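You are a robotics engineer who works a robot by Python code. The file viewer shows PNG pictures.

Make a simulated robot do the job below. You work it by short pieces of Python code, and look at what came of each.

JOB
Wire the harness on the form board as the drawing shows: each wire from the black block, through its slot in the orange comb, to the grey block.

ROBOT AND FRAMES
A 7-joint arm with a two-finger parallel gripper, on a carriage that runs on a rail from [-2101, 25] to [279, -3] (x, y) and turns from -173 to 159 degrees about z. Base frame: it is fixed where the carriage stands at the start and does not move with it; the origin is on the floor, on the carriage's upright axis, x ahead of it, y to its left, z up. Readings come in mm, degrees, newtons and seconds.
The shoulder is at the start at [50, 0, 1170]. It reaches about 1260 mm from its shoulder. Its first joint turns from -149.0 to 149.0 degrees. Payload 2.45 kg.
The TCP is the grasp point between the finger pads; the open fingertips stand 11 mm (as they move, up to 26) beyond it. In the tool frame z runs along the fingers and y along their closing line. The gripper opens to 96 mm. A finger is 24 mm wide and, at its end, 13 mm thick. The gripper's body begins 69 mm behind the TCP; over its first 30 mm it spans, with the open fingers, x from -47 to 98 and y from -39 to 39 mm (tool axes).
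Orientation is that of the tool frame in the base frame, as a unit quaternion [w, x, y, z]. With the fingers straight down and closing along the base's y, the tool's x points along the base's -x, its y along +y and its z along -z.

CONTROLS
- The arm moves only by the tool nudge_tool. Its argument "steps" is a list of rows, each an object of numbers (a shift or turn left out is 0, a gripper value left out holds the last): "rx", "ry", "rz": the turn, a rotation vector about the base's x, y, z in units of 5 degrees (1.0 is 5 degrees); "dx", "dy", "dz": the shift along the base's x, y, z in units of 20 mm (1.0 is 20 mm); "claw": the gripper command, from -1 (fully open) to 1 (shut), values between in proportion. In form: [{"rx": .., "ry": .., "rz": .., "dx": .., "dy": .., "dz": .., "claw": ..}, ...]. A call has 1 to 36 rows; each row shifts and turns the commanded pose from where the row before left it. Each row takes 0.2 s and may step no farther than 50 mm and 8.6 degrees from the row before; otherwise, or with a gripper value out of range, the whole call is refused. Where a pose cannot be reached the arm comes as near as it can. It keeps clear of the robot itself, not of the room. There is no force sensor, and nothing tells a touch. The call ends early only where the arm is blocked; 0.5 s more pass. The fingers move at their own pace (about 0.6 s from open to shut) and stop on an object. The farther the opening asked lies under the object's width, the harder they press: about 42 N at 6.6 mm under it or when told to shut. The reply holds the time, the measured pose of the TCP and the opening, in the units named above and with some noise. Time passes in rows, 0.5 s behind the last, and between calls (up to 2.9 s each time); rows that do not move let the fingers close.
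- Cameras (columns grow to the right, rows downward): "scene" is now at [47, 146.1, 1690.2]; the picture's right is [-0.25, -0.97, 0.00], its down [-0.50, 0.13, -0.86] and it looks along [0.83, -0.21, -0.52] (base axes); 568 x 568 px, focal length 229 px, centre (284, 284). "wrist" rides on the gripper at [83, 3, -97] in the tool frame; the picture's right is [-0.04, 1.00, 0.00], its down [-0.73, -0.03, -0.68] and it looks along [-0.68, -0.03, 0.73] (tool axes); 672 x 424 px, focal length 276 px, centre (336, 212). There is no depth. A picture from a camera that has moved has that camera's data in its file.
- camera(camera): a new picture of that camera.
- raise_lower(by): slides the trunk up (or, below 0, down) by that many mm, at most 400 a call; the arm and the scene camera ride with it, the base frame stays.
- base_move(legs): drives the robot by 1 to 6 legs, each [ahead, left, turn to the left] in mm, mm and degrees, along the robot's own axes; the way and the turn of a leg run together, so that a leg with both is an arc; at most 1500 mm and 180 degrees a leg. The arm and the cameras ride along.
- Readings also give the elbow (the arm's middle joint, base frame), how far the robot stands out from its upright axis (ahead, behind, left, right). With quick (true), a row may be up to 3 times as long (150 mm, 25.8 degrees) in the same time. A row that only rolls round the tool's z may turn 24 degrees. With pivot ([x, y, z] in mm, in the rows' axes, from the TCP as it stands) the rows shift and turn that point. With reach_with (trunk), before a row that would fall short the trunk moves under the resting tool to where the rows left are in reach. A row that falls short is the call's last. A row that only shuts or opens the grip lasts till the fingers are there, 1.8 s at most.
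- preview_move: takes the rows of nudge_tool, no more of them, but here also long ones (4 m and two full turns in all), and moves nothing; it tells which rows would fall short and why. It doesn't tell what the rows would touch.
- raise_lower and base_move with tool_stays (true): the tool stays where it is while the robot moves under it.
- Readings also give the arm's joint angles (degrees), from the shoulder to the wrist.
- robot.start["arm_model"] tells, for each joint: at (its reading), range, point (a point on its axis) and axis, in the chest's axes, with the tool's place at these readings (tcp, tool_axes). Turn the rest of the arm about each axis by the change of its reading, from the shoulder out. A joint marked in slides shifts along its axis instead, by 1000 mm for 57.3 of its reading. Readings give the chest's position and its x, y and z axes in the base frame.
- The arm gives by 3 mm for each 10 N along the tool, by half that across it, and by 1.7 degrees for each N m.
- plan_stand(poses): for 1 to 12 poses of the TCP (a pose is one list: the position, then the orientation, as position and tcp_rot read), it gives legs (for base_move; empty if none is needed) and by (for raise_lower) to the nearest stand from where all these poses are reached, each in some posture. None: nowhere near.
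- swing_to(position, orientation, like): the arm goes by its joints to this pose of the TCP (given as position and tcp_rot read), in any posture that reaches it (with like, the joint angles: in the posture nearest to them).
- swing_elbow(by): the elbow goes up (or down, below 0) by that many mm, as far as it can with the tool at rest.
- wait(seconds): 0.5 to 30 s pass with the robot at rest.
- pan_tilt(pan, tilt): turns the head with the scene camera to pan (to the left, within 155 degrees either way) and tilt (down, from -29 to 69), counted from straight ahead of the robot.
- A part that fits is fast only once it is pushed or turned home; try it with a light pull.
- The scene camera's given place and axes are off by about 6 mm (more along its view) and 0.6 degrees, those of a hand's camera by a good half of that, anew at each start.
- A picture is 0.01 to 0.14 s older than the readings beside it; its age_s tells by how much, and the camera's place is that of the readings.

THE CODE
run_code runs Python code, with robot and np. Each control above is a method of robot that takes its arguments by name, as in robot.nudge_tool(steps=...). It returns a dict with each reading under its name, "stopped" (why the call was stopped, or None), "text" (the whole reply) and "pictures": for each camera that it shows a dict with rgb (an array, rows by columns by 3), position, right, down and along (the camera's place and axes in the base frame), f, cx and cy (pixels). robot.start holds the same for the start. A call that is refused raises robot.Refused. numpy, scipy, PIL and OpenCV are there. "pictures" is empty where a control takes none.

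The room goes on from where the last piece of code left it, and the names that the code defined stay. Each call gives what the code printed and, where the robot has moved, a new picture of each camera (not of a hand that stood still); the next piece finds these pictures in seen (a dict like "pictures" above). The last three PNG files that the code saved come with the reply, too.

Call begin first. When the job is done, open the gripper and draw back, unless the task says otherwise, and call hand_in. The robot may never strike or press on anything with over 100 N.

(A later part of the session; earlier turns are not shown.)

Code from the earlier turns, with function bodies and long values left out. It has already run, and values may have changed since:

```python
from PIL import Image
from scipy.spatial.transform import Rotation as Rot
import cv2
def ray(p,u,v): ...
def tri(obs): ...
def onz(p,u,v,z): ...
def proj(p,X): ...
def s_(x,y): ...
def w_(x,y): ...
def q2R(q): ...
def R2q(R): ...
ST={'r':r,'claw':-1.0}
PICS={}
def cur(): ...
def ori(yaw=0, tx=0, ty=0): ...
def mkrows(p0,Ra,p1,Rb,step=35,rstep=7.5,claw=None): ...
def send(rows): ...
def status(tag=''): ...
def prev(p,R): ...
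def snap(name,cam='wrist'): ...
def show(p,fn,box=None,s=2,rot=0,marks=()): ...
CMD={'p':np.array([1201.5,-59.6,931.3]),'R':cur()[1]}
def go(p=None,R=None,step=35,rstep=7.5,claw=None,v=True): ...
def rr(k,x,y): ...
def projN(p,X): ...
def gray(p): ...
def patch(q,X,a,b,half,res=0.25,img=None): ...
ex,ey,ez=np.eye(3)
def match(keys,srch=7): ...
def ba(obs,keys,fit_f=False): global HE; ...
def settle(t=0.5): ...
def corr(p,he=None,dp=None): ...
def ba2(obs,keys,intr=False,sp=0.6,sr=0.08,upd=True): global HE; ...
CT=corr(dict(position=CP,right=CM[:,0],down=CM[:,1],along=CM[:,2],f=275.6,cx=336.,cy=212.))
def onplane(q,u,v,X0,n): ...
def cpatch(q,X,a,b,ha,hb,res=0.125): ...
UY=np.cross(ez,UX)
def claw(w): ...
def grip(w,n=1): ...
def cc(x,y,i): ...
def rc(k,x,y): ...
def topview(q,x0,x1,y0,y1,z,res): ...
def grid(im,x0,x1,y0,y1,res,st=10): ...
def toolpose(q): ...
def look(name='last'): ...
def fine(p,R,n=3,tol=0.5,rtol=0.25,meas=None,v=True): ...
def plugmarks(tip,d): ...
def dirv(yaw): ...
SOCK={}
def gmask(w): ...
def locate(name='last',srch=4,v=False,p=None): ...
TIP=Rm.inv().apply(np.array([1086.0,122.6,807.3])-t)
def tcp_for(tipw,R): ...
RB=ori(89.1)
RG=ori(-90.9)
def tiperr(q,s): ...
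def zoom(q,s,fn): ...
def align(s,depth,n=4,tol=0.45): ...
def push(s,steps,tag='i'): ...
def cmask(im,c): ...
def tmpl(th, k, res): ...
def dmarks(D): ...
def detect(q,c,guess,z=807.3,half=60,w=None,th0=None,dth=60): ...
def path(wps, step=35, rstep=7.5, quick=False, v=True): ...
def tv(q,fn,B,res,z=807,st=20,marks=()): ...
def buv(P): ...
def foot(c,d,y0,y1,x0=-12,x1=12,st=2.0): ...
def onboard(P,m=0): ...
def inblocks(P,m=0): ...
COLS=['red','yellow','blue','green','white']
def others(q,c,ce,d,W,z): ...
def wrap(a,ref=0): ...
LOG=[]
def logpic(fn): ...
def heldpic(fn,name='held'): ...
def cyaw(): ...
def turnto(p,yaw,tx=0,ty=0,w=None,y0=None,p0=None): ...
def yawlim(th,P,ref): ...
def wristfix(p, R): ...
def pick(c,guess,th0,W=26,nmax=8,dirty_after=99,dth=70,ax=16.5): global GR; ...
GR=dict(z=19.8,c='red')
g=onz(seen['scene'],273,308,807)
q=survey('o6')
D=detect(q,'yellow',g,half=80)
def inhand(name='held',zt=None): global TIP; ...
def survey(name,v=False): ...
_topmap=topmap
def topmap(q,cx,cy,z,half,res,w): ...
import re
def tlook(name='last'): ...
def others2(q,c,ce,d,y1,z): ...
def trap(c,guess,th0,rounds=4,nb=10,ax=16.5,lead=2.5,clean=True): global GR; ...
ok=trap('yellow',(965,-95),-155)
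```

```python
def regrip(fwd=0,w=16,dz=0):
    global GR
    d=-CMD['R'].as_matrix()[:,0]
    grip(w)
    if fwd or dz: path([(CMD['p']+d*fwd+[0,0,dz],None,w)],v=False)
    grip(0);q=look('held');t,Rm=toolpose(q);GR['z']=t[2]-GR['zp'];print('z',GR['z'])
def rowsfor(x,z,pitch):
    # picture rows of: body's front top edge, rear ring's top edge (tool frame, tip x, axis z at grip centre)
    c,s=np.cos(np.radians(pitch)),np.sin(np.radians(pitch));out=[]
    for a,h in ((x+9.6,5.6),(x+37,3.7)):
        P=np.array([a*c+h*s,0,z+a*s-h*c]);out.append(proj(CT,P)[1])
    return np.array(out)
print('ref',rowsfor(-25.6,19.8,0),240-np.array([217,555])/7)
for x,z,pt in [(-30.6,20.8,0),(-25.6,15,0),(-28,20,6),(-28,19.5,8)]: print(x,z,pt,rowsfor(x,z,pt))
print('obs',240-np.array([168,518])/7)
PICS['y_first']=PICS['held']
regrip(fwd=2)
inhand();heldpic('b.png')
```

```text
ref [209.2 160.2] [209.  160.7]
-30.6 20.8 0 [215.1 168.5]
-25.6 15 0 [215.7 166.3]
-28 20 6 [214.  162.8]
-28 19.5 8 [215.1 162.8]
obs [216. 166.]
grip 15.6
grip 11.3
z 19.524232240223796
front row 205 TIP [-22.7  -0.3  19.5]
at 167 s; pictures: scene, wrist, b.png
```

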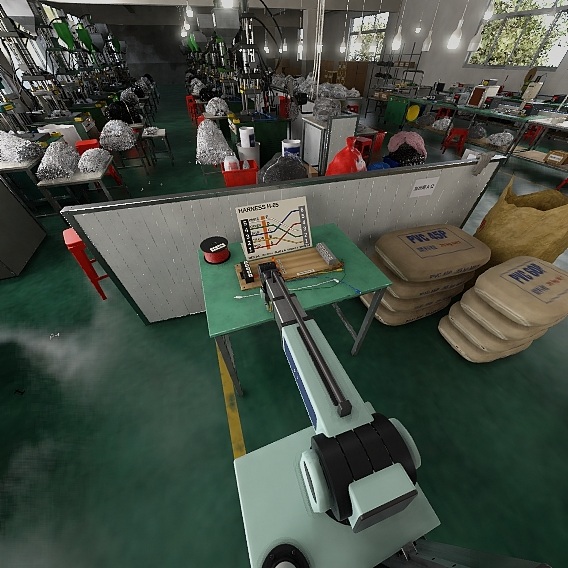

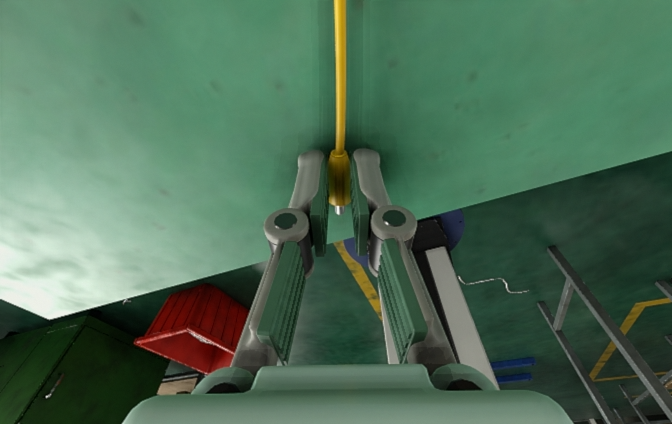

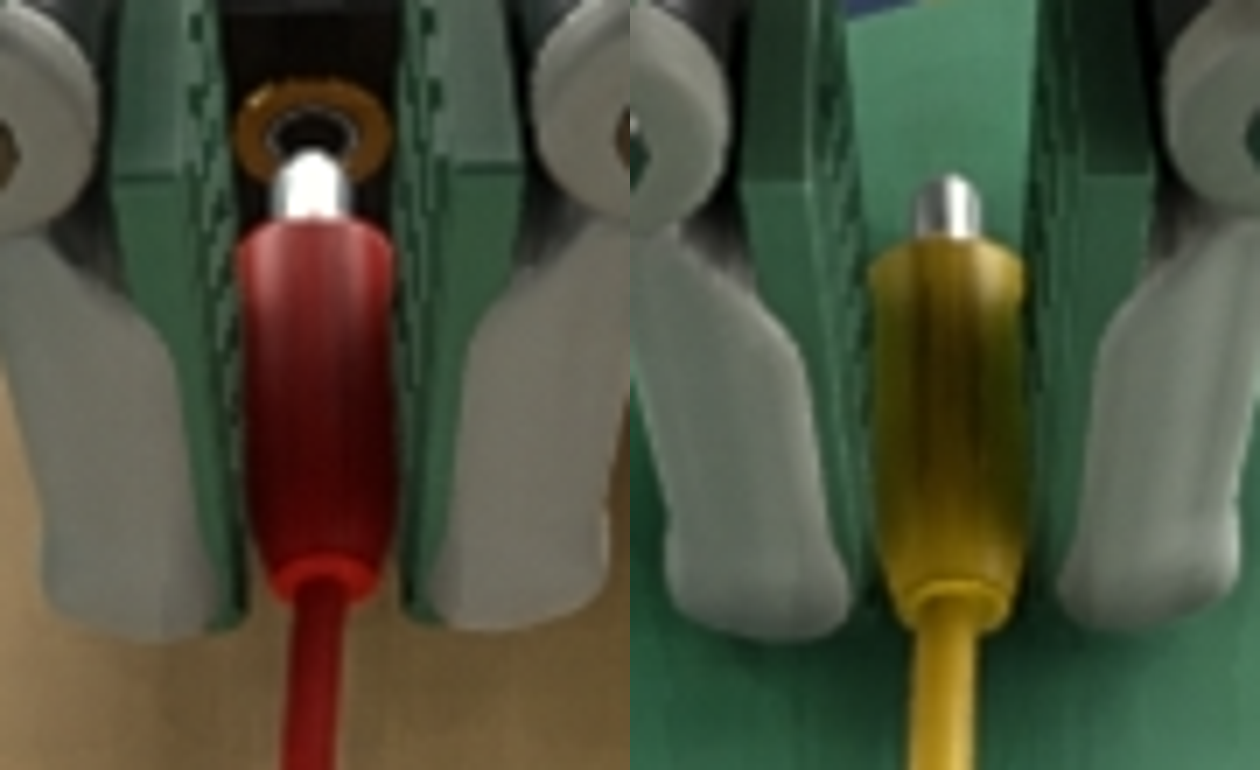

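```python
TIP=onplane(CT,385-317/7,proj(CT,[-23.2,0,19.5])[1],[0,0,19.5],ez);print(TIP, onplane(CT,385-311/7,proj(CT,[-25.6,0,19.8])[1],[0,0,19.8],ez))
def sceneview(fn,p=None):
    p=seen['scene'] if p is None else p
    B=(880,1400,-720,280);tv(p,fn,B,0.8,z=807,st=50)
sceneview('a.png')
```

```text
[-23.2  -0.6  19.5] [-25.6  -0.2  19.8]
at 167 s; pictures: a.png
```

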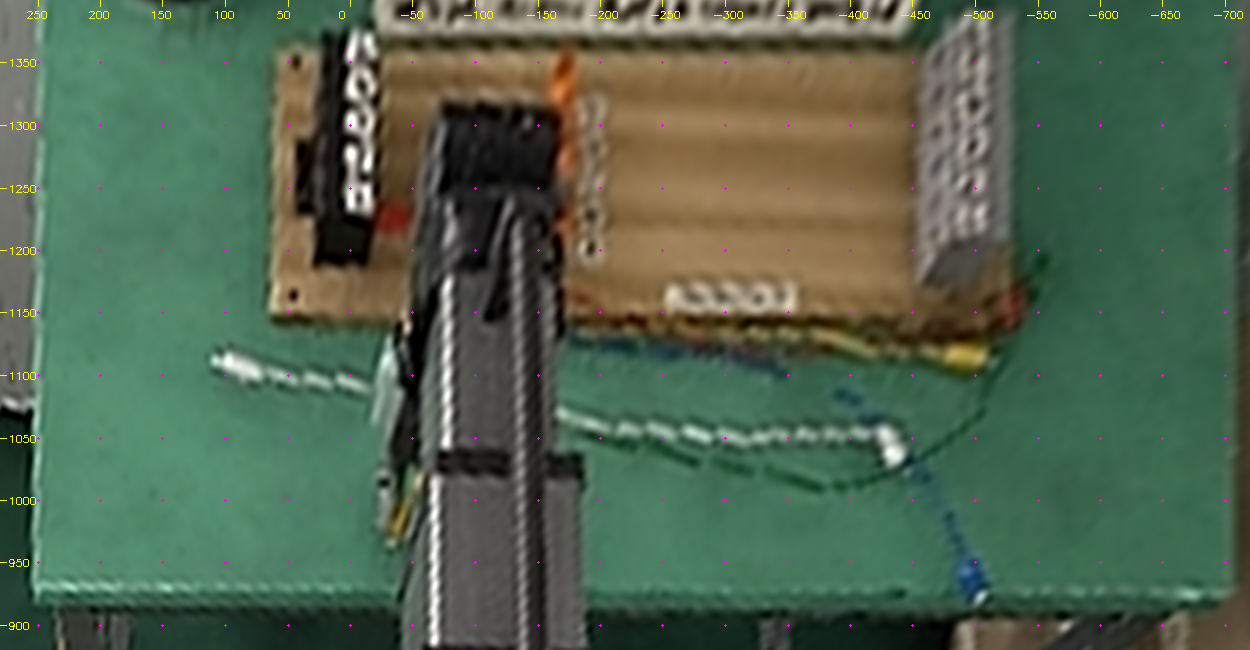

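```python
def sockR(s):
    R=RB if s[0]=='b' else RG;nn=UY if s[0]=='b' else -UY
    a=wristfix(tcp_for(SOCK[s]+nn*15,R),R)
    return Rot.from_rotvec(-a*UY,degrees=True)*R
def lay(s,T=(1270,-300),C=(1075,-320)):
    p=CMD['p'];R=sockR(s)
    w=[(p+[0,0,40],None,None,20)]+turnto([p[0]+20,p[1]-30,1200],89.1,p0=p+[0,0,40])
    w+=[([T[0]-60,T[1]+40,1390],ori(89.1,0,-25)),([T[0],T[1],1390],ori(89.1,0,-25),None,20)]
    path(w,step=45)
    ST['sc_top']=snap('sc_top','scene')
    w=[([T[0],T[1],1340],ori(89.1,0,-25),None,18),([C[0],C[1],1340-np.hypot(T[0]-C[0],T[1]-C[1])],ori(89.1,0,-8),None,35),(tcp_for(SOCK[s]-UY*30,R)+[0,0,35],R,None,40),(tcp_for(SOCK[s]-UY*7,R)+[0,0,2],R,None,20)]
    path(w)
def insert(s,skip_align=False):
    nn=UY if s[0]=='b' else -UY;ims=[]
    def rec(q): ims.append(np.array(Image.fromarray(q['rgb']).crop((305,140,375,255)).resize((350,575),Image.BICUBIC).rotate(180)))
    def done(): Image.fromarray(np.hstack(ims[-4:])).save('ins.png')
    q=align(s,-4.0,n=4,tol=0.55) if not skip_align else locate();rec(q)
    e=tiperr(q,s);lag0=(CMD['p']-toolpose(q)[0])@nn
    if max(abs(e[0]),abs(e[2]))>1.0: done();print('not aligned');return False
    go(CMD['p']+nn*(6.0-e[1]),step=3,v=False);q=locate();e=tiperr(q,s);rec(q);print('  first push',e.round(2).tolist(),'lag',round((CMD['p']-toolpose(q)[0])@nn-lag0,1))
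    if e[1]<1.3: done();print('blocked');return False
    go(CMD['p']+nn*8.7,step=3,v=False);q=locate();e=tiperr(q,s);lag=(CMD['p']-toolpose(q)[0])@nn-lag0;print('  second push',e.round(2).tolist(),'lag',round(lag,1))
    if lag<5.0:
        go(CMD['p']+nn*(6.0-lag),step=3,v=False);q=locate();e=tiperr(q,s);lag=(CMD['p']-toolpose(q)[0])@nn-lag0;print('  third push',e.round(2).tolist(),'lag',round(lag,1))
    rec(q)
    if e[1]<7.5: done();print('not home');return False
    go(CMD['p']-nn*(lag+1.5),step=4,v=False);q=locate();e2=tiperr(q,s);rec(q);print('  light pull',e2.round(2).tolist());done()
    if e2[1]<e[1]-1.0: print('came back');return False
    return True
def release(w=16.5):
    grip(w);PICS['rel']=look()
    path([(CMD['p']+[0,0,45],None,w,23)],v=False)
lay('b2')
ok=insert('b2')
if ok:
    release()
    q=survey('o7');show(q,'a.png',rot=180)
show(ST['sc_top'],'b.png',box=(200,130,400,340),s=4)
```

```text
t 175.5 pos [1268.7 -298.7 1391.5] err [-1.3  1.3  1.5] rerr [-0.2, 0.1, -0.2] w 0.0 J [19.0, 114.8, 15.2, 15.5, 7.7, -91.0, -106.3]
t 181.0 pos [1213.3  -40.8  860. ] err [-2.3 -0.4  1.5] rerr [-0.4, -0.1, -0.2] w 0.0 J [2.3, 84.0, 12.4, 12.6, -0.4, -83.8, -91.1]
  tip [-1.46, -7.72, 2.88]
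  tip [-0.26, -4.04, 0.64]
  tip [-0.21, -4.16, -0.27]
  first push [-1.18, 5.63, 0.23] lag 0.4
  second push [-1.46, 10.84, 0.01] lag 3.8
  third push [-1.51, 10.74, 0.07] lag 6.1
  light pull [-0.82, 9.52, 0.14]
came back
at 187 s; pictures: scene, wrist, ins.png, b.png
```

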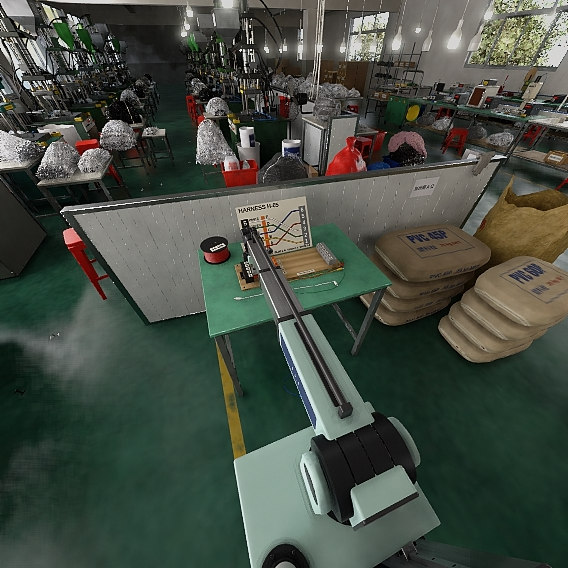

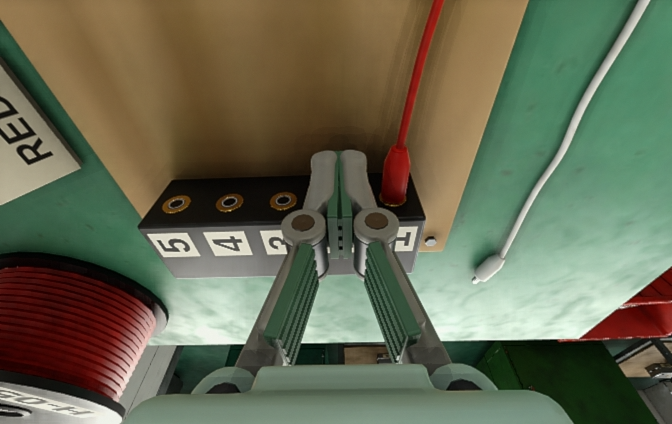

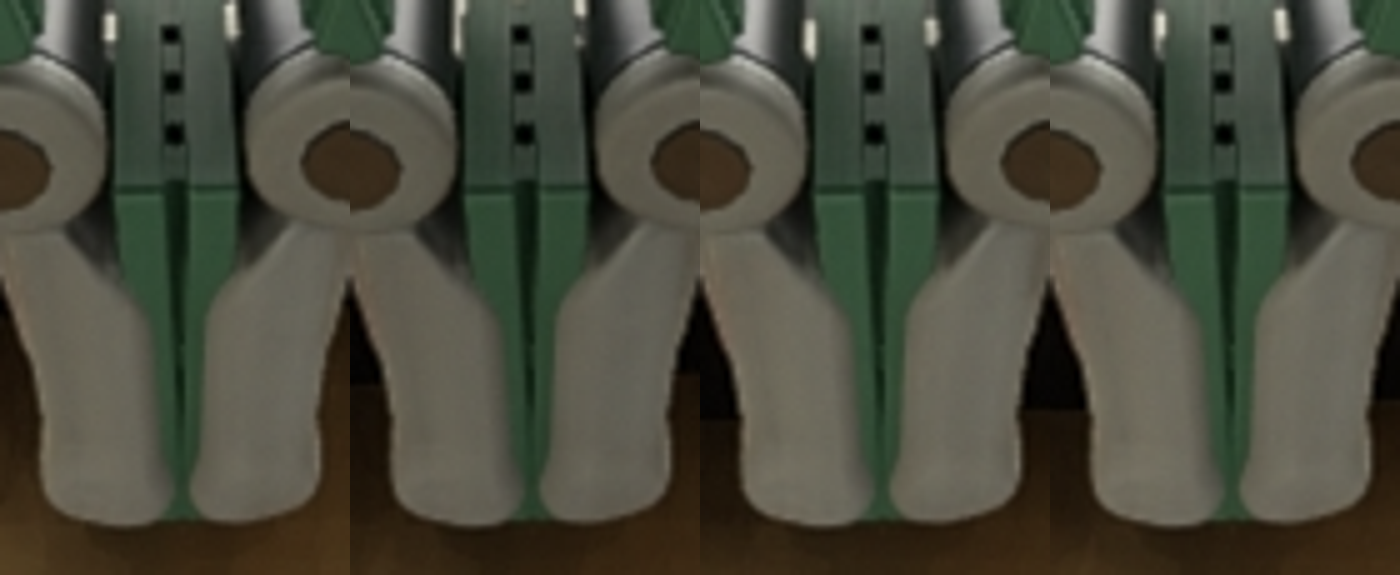

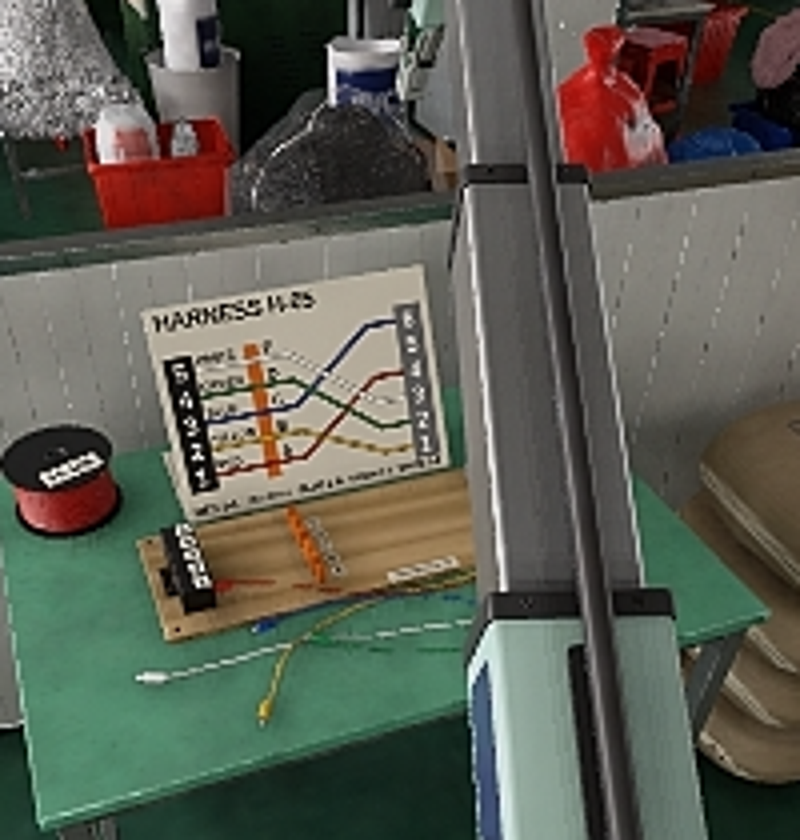

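```python
def need_held():
    w=ST['r']['grip_width']
    if not 10<w<13.5: raise RuntimeError('plug not held, w=%.1f'%w)
path([(CMD['p']-UY*8,None,None),(CMD['p']-UY*8+[0,0,40],None,None,20)],v=False)
q=survey('o7');show(q,'a.png',rot=180)
D=detect(q,'yellow',(990,-60),half=110);print(D)
path(turnto([D['c'][0],D['c'][1],885],yawlim(D['th'],D['c'],0),w=96),step=70,rstep=24,quick=True)
ok=trap('yellow',D['c'],D['th'])
if ok:
    inhand();heldpic('b.png')
    print(toolpose(corr(PICS['held']))[0],cur()[0],CMD['p'])
```

```text
{'s': 0.71, 'c': array([972.7, -43.2, 807.3]), 'f': array([985.3, -46.3, 807.3]), 'th': -14.0, 'd': array([ 1. , -0.2,  0. ])}
t 195.2 pos [969.4 -44.2 888.1] err [-3.3 -1.   3.1] rerr [-0.2, 0.1, -0.3] w 96.0 J [3.5, 84.2, 5.4, 5.5, -0.2, -84.3, 10.8]
   None s 0.66 G [965.4 -47.8] th -16 lat -3.2 ax -2.4 {} 
   None s 0.68 G [961.9 -52.9] th -8 lat -9.1 ax -4.8 {} 
   None s 0.67 G [960.2 -57.1] th -4 lat -13.4 ax -5.2 {} 
   None s 0.69 G [965.7 -45. ] th -16 lat -0.2 ax -3.0 {} 
   None s 0.7 G [961.  -55.5] th -14 lat -11.6 ax -4.8 {} 
   None s 0.71 G [968.9 -42.8] th -22 lat 12.7 ax 3.8 {} 
   None s 0.72 G [961.8 -55.4] th -8 lat -1.1 ax -0.7 {} 
   None s 0.72 G [968.6 -41.2] th -14 lat 14.2 ax 3.1 {} 
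   None s 0.71 G [976.4 -30.4] th -16 lat 26.3 ax 8.7 {} 
   None s 0.7 G [980.9 -23.3] th -26 lat 34.3 ax 11.6 {} 
   None s 0.73 G [979.4 -28.4] th -16 lat 28.9 ax 11.1 {} 
   None s 0.73 G [990.4 -12.7] th -30 lat 46.5 ax 18.7 {} 
   None s 0.72 G [978.4 -26.3] th -22 lat 30.8 ax 9.7 {} 
   None s 0.7 G [982.9 -20.3] th -26 lat 37.6 ax 12.9 {} 
   None s 0.68 G [985.9 -16.7] th -30 lat 41.7 ax 15.1 {} 
   None s 0.7 G [962.9 -47. ] th -17 lat -19.9 ax -6.7 {} 
   None s 0.7 G [971.2 -32.4] th -21 lat -3.3 ax -4.0 {} 
   None s 0.71 G [979.9 -20.8] th -27 lat 10.6 ax 0.1 {} 
   None s 0.7 G [989.9  -8.9] th -35 lat 25.2 ax 5.3 {} 
   None s 0.71 G [994.5  -5. ] th -43 lat 30.5 ax 8.2 {} 
   None s 0.71 G [991.4  -7.4] th -35 lat 27.1 ax 6.2 {} 
   None s 0.68 G [1000.1   -1.8] th -35 lat 35.5 ax 12.3 {} 
   None s 0.69 G [1004.    3.] th -43 lat 41.3 ax 14.3 {} 
   None s 0.68 G [1000.8    1.2] th -39 lat 38.5 ax 12.0 {} 
   None s 0.69 G [1014.8    9.4] th -43 lat 51.1 ax 22.3 {} 
   None s 0.71 G [971.3 -36.9] th -17 lat -30.9 ax -1.0 {} 
   None s 0.67 G [978.1 -23.7] th -29 lat -16.2 ax -2.6 {} 
   None s 0.68 G [972.4 -31.9] th -21 lat -26.2 ax -2.8 {} 
   None s 0.72 G [964.1 -46. ] th -17 lat -42.6 ax -2.0 {} 
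   None not seen 0.44
   None not seen 0.41
   None not seen 0.4
   None s 0.72 G [966.  -42.8] th -19 lat -38.8 ax -2.1 {} 
   None s 0.67 G [981.3 -17.7] th -33 lat -9.4 ax -3.1 {} 
   None s 0.69 G [992.5  -6.2] th -43 lat 6.4 ax -0.1 {}
at 207 s; pictures: scene, wrist, a.png
```

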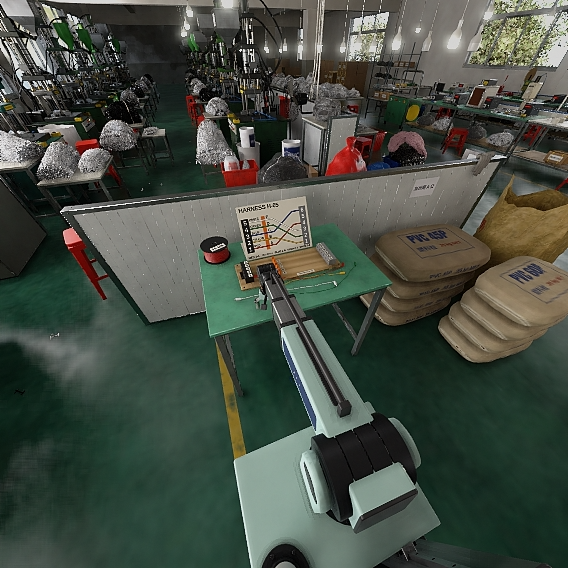

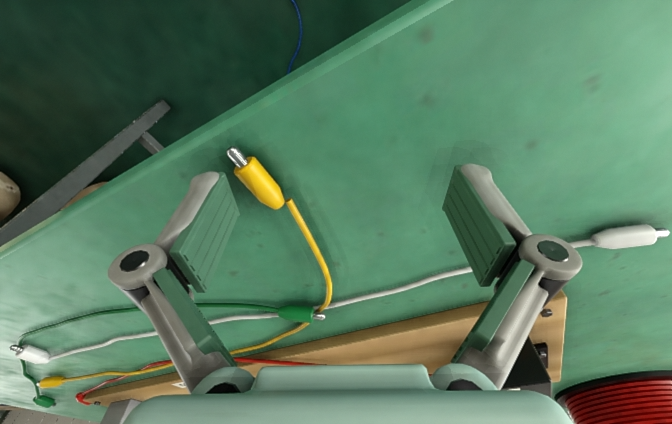

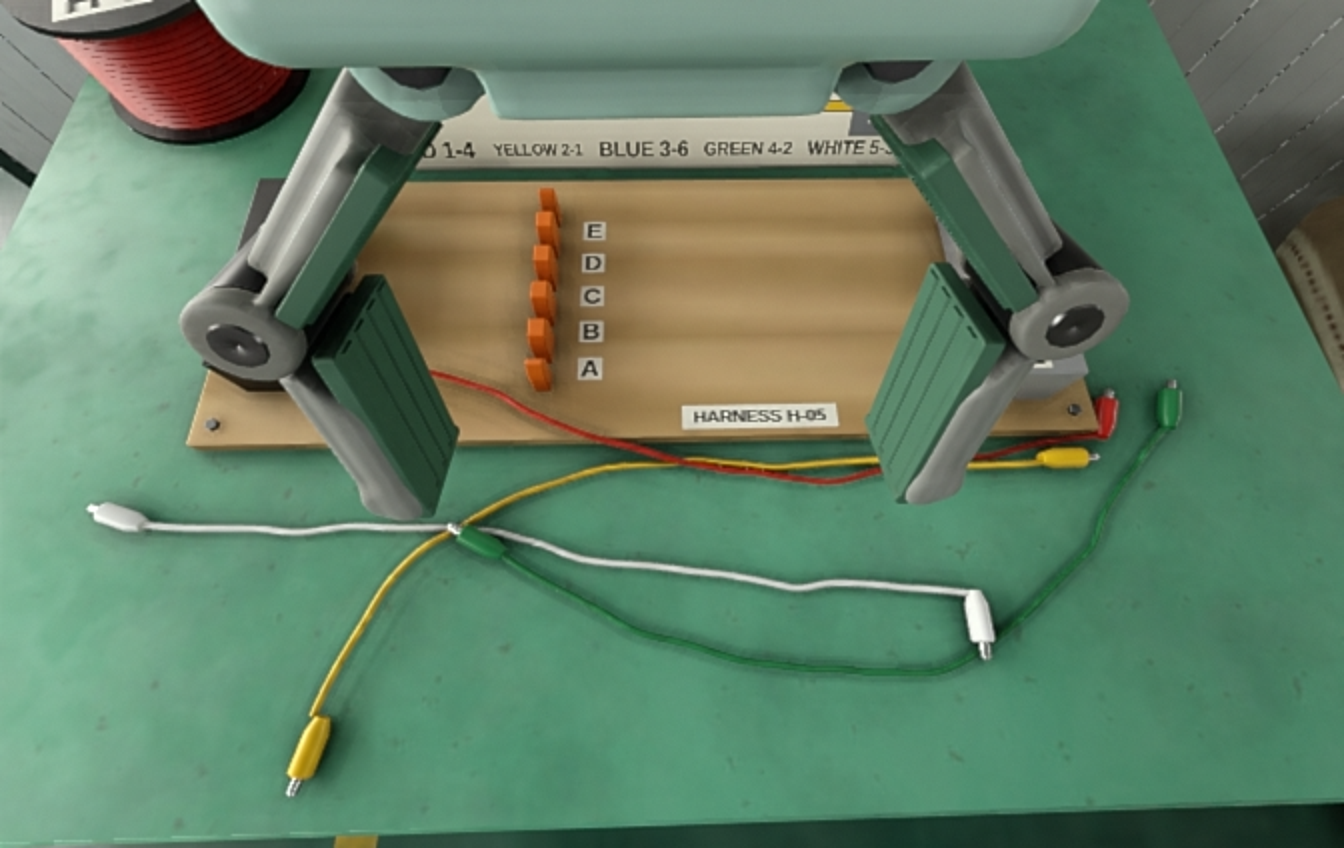

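```python
_detect=detect
def detect(q,c,guess,z=807.3,half=60,w=None,th0=None,dth=60):
    D=_detect(q,c,guess,z,half,w,th0,dth)
    if th0 is None and D['s']>0.4:
        im,vis,g=topmap(q,D['c'][0],D['c'][1],z,45,1.0,ST['r']['grip_width'] if w is None else w);M=cmask(im,c)*vis
        Xg,Yg=np.meshgrid(g,g,indexing='xy');a=Xg*D['d'][0]+Yg*D['d'][1]
        n=[(M*(np.hypot(Xg-s*16*D['d'][0],Yg-s*16*D['d'][1])<26)*(np.hypot(Xg,Yg)>26)).sum() for s in (1,-1)]
        if n[0]>n[1]+8: D=_detect(q,c,D['c'],z,15,w,D['th']+180,20)
    return D
D=detect(corr(PICS['o7']),'yellow',(990,-60),half=110,w=96);print(D)
ZG=19.0
def trap(c,guess,th0,rounds=4,nb=10,ax=16.5,lead=1.5,clean=True,vb=False):
    global GR
    ce=np.array([guess[0],guess[1],807.3]);th=th0;LOG.clear()
    for rd in range(rounds):
        tr=[];z=819.3 if onboard(ce)[0] else 807.3;oth={}
        for it in range(nb):
            q,tt=tlook();t,Rm=toolpose(q);low=t[2]<z+26
            D=detect(q,c,ce,z=z,half=75,th0=th,dth=70);LOG.append((q,D,0))
            if D['s']<0.55:
                if vb: print('  not seen',D['s'])
                continue
            G=D['f']-ax*D['d'];M=Rm.as_matrix();lat=(G-t)@M[:,1];axl=-(G-t)@M[:,0];da=wrap(D['th']-np.degrees(np.arctan2(-M[1,0],-M[0,0])))
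            tr.append((it,G,wrap(D['th'],th),lat,axl))
            go_=False
            if low and len(tr)>1 and tr[-2][0]==it-1:
                dl=lat-tr[-2][3];pl=lat+lead*dl
                if abs(pl)<20 and abs(lat)<24 and abs(axl)<8 and abs(da)<32:
                    oth=others2(q,c,np.array([t[0],t[1],z]),-M[:,0],27,z);go_=not(oth and clean)
            if vb or go_: print('  s',D['s'],'G',G[:2],'th',round(D['th']),'lat %.1f ax %.1f'%(lat,axl),oth,'GO' if go_ else '')
            if go_:
                grip(0);q=look('held');t,Rm=toolpose(q);GR=dict(z=t[2]-z,c=c,zp=z)
                print('gripped w',ST['r']['grip_width'],'tool z over plug axis',round(t[2]-z,2));return 10<ST['r']['grip_width']<13.5
            if not low and len(tr)>=2: break
            if low and len(tr)>=5 and min(abs(a[3]) for a in tr[-4:])>24: break
        if not tr:
            path([(CMD['p']+[0,0,50 if CMD['p'][2]<900 else 0],None,96)],v=False);continue
        ce=np.mean([a[1] for a in tr[-6:]],0);th=float(np.mean([a[2] for a in tr[-6:]]));z=819.3 if onboard(ce)[0] else 807.3;ce[2]=z
        print(' round',rd,'mean',ce,round(th),'n',len(tr),oth)
        yaw=yawlim(th,ce,cyaw());d=dirv(yaw)
        if inblocks(foot(ce,d,0,75,-15,15),3).any() or (z<810 and onboard(foot(ce,d,0,56),1.5).any()):
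            print('no room at',ce,th);return False
        H=np.array([ce[0]+1.5,ce[1],z+ZG-1.0])
        if CMD['p'][2]>z+40 or abs(yaw-cyaw())>40: path(turnto(H+[0,0,14],yaw,w=96)+[(H,ori(yaw),96)],step=45,rstep=22,quick=True,v=False)
        else: path([(H,ori(yaw),96)],step=45,rstep=22,quick=True,v=False)
    return False
path([(CMD['p']+[0,0,20],None,96)]+turnto([978,-28,848],155,w=96,p0=CMD['p']+[0,0,20])+[([978,-28,825.3],ori(155),96)],step=50,rstep=24,quick=True)
ok=trap('yellow',(978,-28),155)
if ok:
    inhand();heldpic('a.png');print(toolpose(corr(PICS['held']))[0],cur()[0],CMD['p'])
    go(CMD['p']+[0,0,12],step=6);look('held2');heldpic('b.png','held2')
```

```text
{'s': 0.74, 'c': array([971.6, -42.5, 807.3]), 'f': array([958.6, -41.6, 807.3]), 'th': 176.0, 'd': array([-1. ,  0.1,  0. ])}
t 212.7 pos [976.8 -27.1 827.2] err [-1.2  0.9  1.9] rerr [-0.1, -0.3, -0.1] w 96.0 J [2.1, 79.0, 5.8, 5.9, 0.0, -78.7, -157.0]
  s 0.78 G [969.4 -49.9] th 171 lat 21.3 ax -3.3 {} GO
grip 0.0
gripped w 0.0 tool z over plug axis 17.73
at 215 s; pictures: scene, wrist
```

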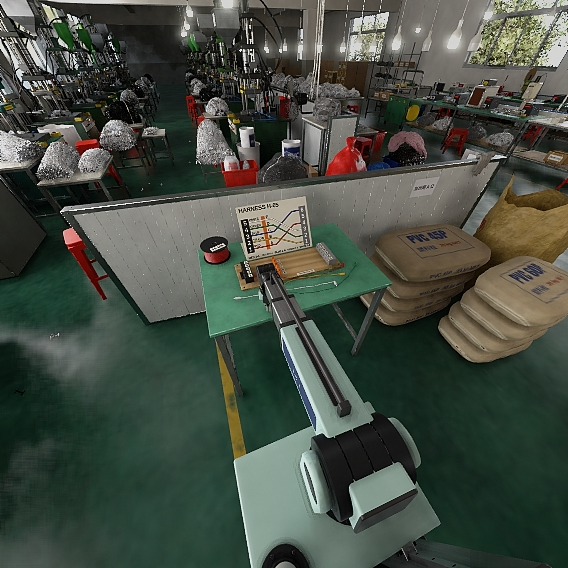

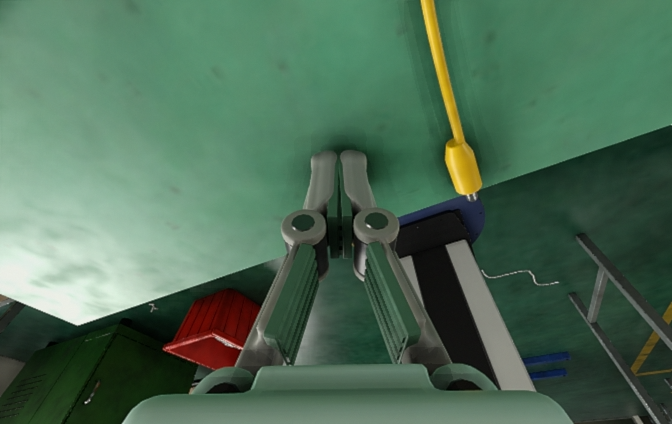

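```python
def trap(c,guess,th0,rounds=5,nb=10,ax=16.5,lead=1.7,clean=True,vb=False):
    global GR
    ce=np.array([guess[0],guess[1],807.3]);th=th0;LOG.clear()
    for rd in range(rounds):
        tr=[];z=819.3 if onboard(ce)[0] else 807.3;oth={}
        for it in range(nb):
            q,tt=tlook();t,Rm=toolpose(q);low=t[2]<z+26 and ST['r']['grip_width']>90
            D=detect(q,c,ce,z=z,half=75,th0=th,dth=70);LOG.append((q,D,0))
            if D['s']<0.55:
                if vb: print('  not seen',D['s'])
                continue
            G=D['f']-ax*D['d'];M=Rm.as_matrix();lat=(G-t)@M[:,1];axl=-(G-t)@M[:,0];da=wrap(D['th']-np.degrees(np.arctan2(-M[1,0],-M[0,0])))
            tr.append((it,G,wrap(D['th'],th),lat,axl))
            go_=False
            if low and len(tr)>1 and tr[-2][0]==it-1:
                dl=lat-tr[-2][3];pl=lat+lead*dl
                if abs(pl)<17 and (abs(lat)<13 or (abs(lat)<28 and dl*lat<0 and abs(dl)>7)) and abs(axl)<9 and abs(da)<32:
                    oth=others2(q,c,np.array([t[0],t[1],z]),-M[:,0],27,z);go_=not(oth and clean)
            if vb or go_: print('  s',D['s'],'G',G[:2],'th',round(D['th']),'lat %.1f ax %.1f'%(lat,axl),oth,'GO' if go_ else '')
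            if go_:
                grip(0);q=look('held');t,Rm=toolpose(q);GR=dict(z=t[2]-z,c=c,zp=z)
                print('gripped w',ST['r']['grip_width'],'tool z over plug axis',round(t[2]-z,2))
                if 10<ST['r']['grip_width']<13.5: return True
                break
            if not low and len(tr)>=2: break
            if low and len(tr)>=5 and min(abs(a[3]) for a in tr[-4:])>20: break
        if not tr:
            path([(CMD['p']+[0,0,50 if CMD['p'][2]<900 else 0],None,96)],v=False);continue
        ce=np.mean([a[1] for a in tr[-6:]],0);th=float(np.mean([a[2] for a in tr[-6:]]));z=819.3 if onboard(ce)[0] else 807.3;ce[2]=z
        print(' round',rd,'mean',ce,round(th),'n',len(tr),oth)
        yaw=yawlim(th,ce,cyaw());d=dirv(yaw)
        if inblocks(foot(ce,d,0,75,-15,15),3).any() or (z<810 and onboard(foot(ce,d,0,56),1.5).any()):
            print('no room at',ce,th);return False
        H=np.array([ce[0]+1.5,ce[1],z+ZG])
        if CMD['p'][2]>z+40 or abs(yaw-cyaw())>40 or ST['r']['grip_width']<90: path([(CMD['p']+[0,0,12],None,96)]+turnto(H+[0,0,14],yaw,w=96)+[(H,ori(yaw),96)],step=45,rstep=22,quick=True,v=False)
        else: path([(H,ori(yaw),96)],step=45,rstep=22,quick=True,v=False)
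    return False
path([(CMD['p']+[0,0,14],None,96),([968,-50,840],ori(163),96),([968,-50,826.3],ori(163),96)],step=50,rstep=24,quick=True)
ok=trap('yellow',(968,-50),170,vb=True)
if ok:
    inhand();heldpic('a.png');print(toolpose(corr(PICS['held']))[0],cur()[0],CMD['p'])
    go(CMD['p']+[0,0,12],step=6);look('held2');heldpic('b.png','held2')
```

```text
t 220.2 pos [967.2 -48.7 827.4] err [-0.8  1.3  1.1] rerr [0.2, -0.5, -0.1] w 95.6 J [4.1, 79.0, 5.5, 5.7, 0.2, -78.6, -167.1]
  s 0.8 G [986.1 -21. ] th 140 lat -33.0 ax -8.8 {} 
  s 0.76 G [977.4 -34.7] th 146 lat -17.3 ax -4.6 {} GO
grip 0.0
gripped w 0.0 tool z over plug axis 21.46
 round 0 mean [981.8 -27.8 807.3] 143 n 2 {}
  not seen 0.31
  not seen 0.32
  s 0.67 G [963.2 -73.9] th -179 lat 47.2 ax -14.3 {} 
  s 0.7 G [973.8 -30.7] th 151 lat 6.5 ax 3.6 {} 
  s 0.75 G [986.4 -11.4] th 133 lat -16.6 ax 5.3 {} 
  s 0.73 G [971.8 -33.7] th 151 lat 10.0 ax 3.3 {} 
  s 0.74 G [959.7 -59.1] th 167 lat 37.5 ax -2.5 {} 
  s 0.66 G [962.  -74.9] th 173 lat 48.7 ax -13.9 {} 
  s 0.69 G [959.2 -85. ] th 179 lat 58.3 ax -17.8 {} 
  s 0.87 G [ 950.6 -100.3] th -169 lat 75.7 ax -20.2 {} 
 round 1 mean [965.  -60.7 807.3] 166 n 8 {}
  s 0.78 G [971.8 -38.4] th 152 lat -23.1 ax 0.6 {} 
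  s 0.76 G [965.2 -52.7] th 162 lat -7.6 ax 2.7 {} 
  s 0.71 G [957.8 -67. ] th 174 lat 8.4 ax 5.4 {} 
  s 0.82 G [956.8 -76.3] th -174 lat 17.7 ax 3.6 {} 
  s 0.78 G [962.9 -57.5] th 176 lat -2.2 ax 3.6 {} 
  s 0.8 G [971.7 -41.5] th 168 lat -20.0 ax -0.0 {} 
  s 0.85 G [975.3 -32.9] th 152 lat -29.2 ax -0.9 {} 
  s 0.81 G [966.6 -46.4] th 158 lat -13.8 ax 3.4 {'green': 49} 
  s 0.8 G [963.4 -54.6] th 164 lat -5.1 ax 4.0 {'green': 116} 
  s 0.76 G [958.2 -65.7] th 162 lat 7.0 ax 5.5 {'green': 116} 
 round 2 mean [966.4 -49.8 807.3] 163 n 10 {'green': 116}
  s 0.77 G [1018.4   10.1] th 117 lat -71.8 ax -31.9 {} 
  s 0.76 G [1005.5    1.3] th 131 lat -59.3 ax -22.4 {} 
  s 0.77 G [1004.4    1.8] th 125 lat -59.4 ax -21.1 {} 
  s 0.76 G [992.5 -10.3] th 133 lat -44.2 ax -13.4 {} 
  s 0.86 G [977.6 -25.2] th 149 lat -25.6 ax -3.7 {} GO
grip 12.0
gripped w 12.0 tool z over plug axis 21.19
front row 214 TIP [-30.3  -0.3  21.2]
[966.7 -50.5 828.5] [966.1 -48.7 829. ] [967.9 -49.8 826.3]
t 231.3 pos [966.4 -46.6 841. ] err [-1.5  3.2  2.7] rerr [0.44, -0.18, -0.14] w 12.0 J [4.1, 80.1, 5.5, 5.6, 0.4, -79.8, -166.9]
at 231 s; pictures: scene, wrist, a.png, b.png
```

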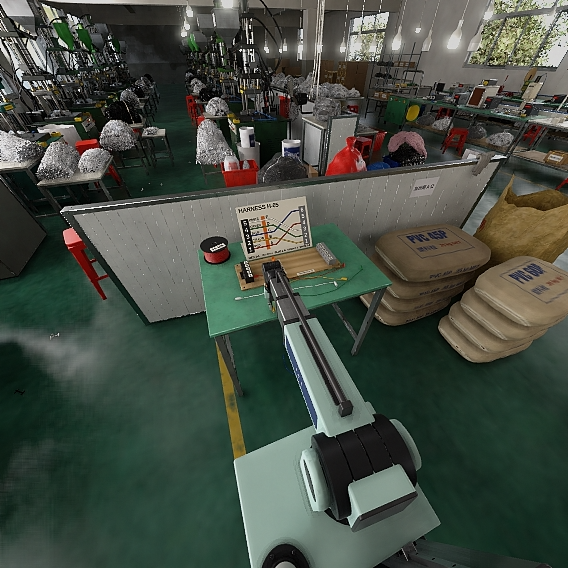

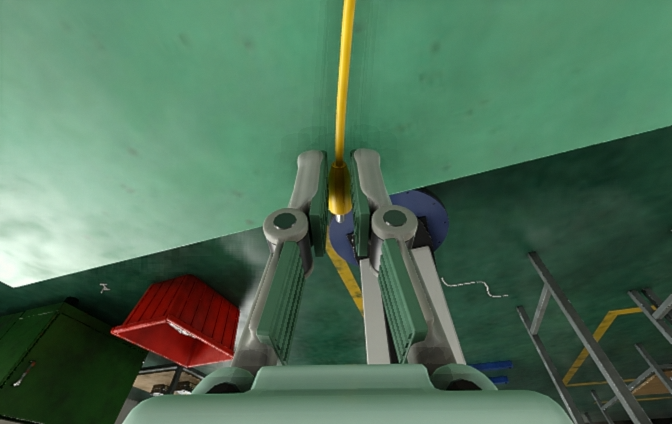

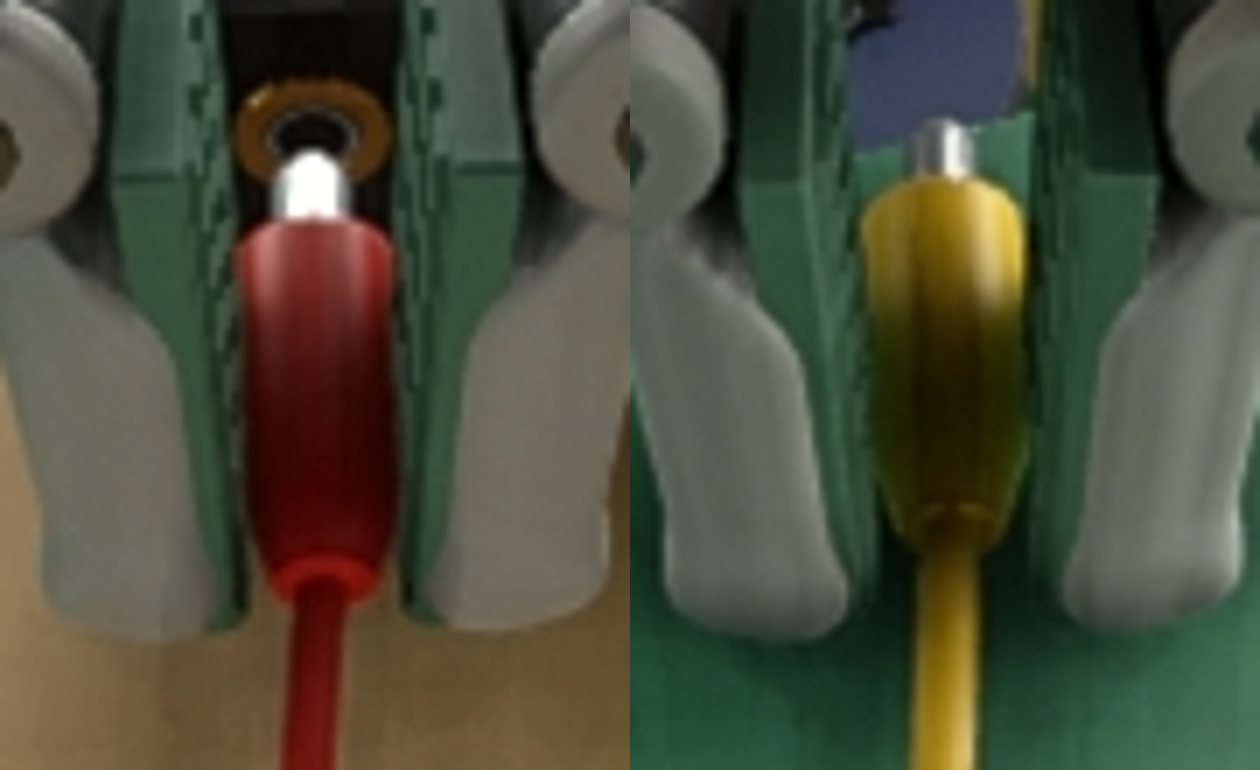

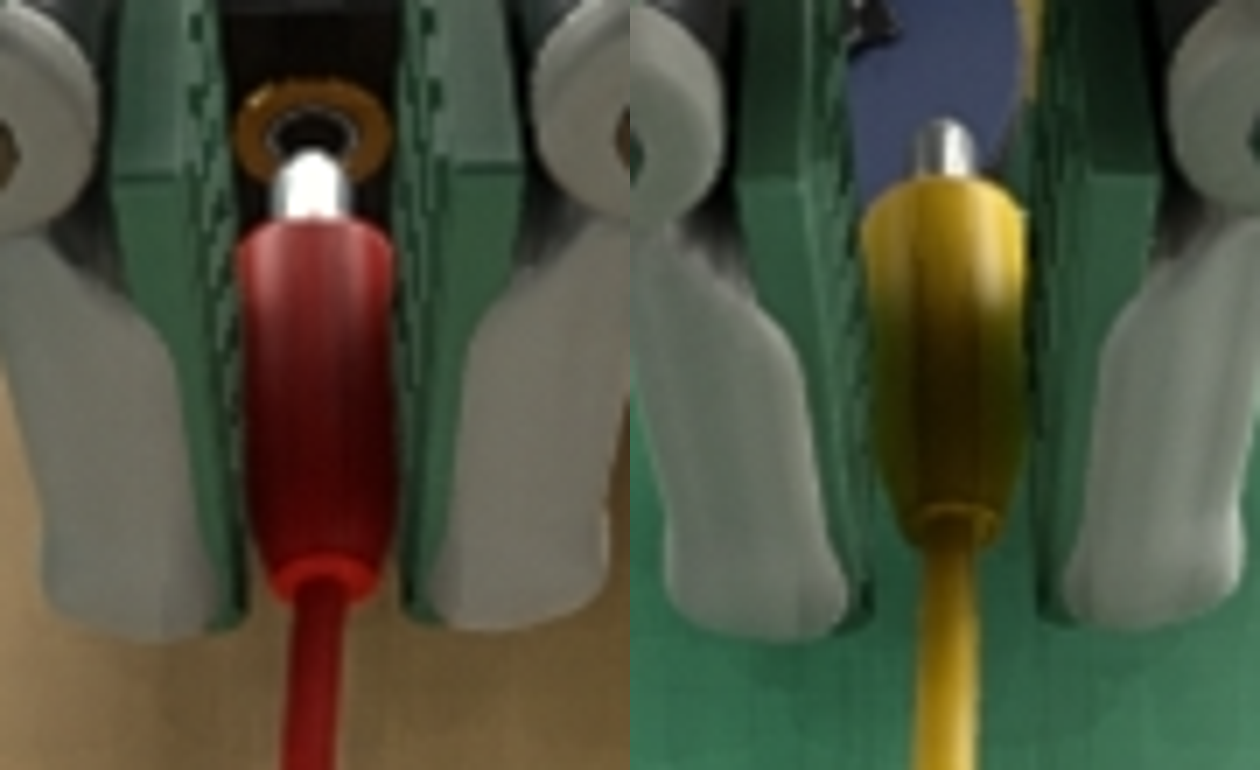

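```python
def lay(s,T=(1270,-300),C=(1075,-320)):
    p=CMD['p'];R=sockR(s)
    path([([p[0]+25,p[1]-10,p[2]+50],None,None,17)],v=False);need_held()
    p=CMD['p']
    w=turnto([1090,-100,1200],89.1)
    w+=[([T[0]-60,T[1]+40,1390],ori(89.1,0,-25)),([T[0],T[1],1390],ori(89.1,0,-25),None,20)]
    path(w,step=40);ST['sc_top']=snap('sc_top','scene');need_held()
    w=[([T[0],T[1],1340],ori(89.1,0,-25),None,18),([C[0],C[1],1340-np.hypot(T[0]-C[0],T[1]-C[1])],ori(89.1,0,-8),None,35),(tcp_for(SOCK[s]-UY*30,R)+[0,0,35],R,None,40),(tcp_for(SOCK[s]-UY*8,R)+[0,0,1],R,None,20)]
    path(w);need_held()
def samepose(q,ref='held'):
    def fr(p):
        m=cmask(p['rgb'],GR['c'])[:,331:350].sum(1);rows=[v for v in range(165,235) if m[v]>=(13 if GR['c']=='white' else 5)]
        return max(rows)+1 if rows else -1
    a,b=fr(PICS[ref]),fr(q);print('  front row',a,'->',b);return abs(a-b)<=2
TIP=np.array([-30.0,-0.4,20.8])
lay('b2')
q=look('pre');heldpic('c.png','pre')
ok=samepose(q) and insert('b2')
if ok:
    release()
    q=survey('o8');show(q,'c.png',rot=180)
show(ST['sc_top'],'b.png',box=(200,130,400,340),s=4)
```

```text
t 240.5 pos [1267.8 -299.4 1393.4] err [-2.2  0.6  3.4] rerr [-0.4, -0.3, -0.4] w 12.0 J [19.0, 114.9, 15.3, 15.4, 7.4, -90.7, -106.0]
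t 246.0 pos [1213.1  -47.6  860.7] err [-2.6  0.6  1.9] rerr [-0.6, -0.2, -0.4] w 12.0 J [2.7, 84.1, 12.4, 12.5, -0.6, -83.8, -91.3]
  front row 214 -> 214
  tip [-2.42, -9.08, 3.12]
  tip [-0.57, -4.26, -0.24]
  tip [0.74, -3.45, -0.44]
  tip [-0.94, -4.7, 1.24]
  tip [0.68, -3.74, -0.28]
  first push [-0.02, 2.6, 0.3] lag 3.3
  second push [0.14, 8.0, -0.03] lag 6.5
  light pull [0.01, 7.85, 0.17]
grip 16.1
at 258 s; pictures: scene, wrist, ins.png, c.png, b.png
```

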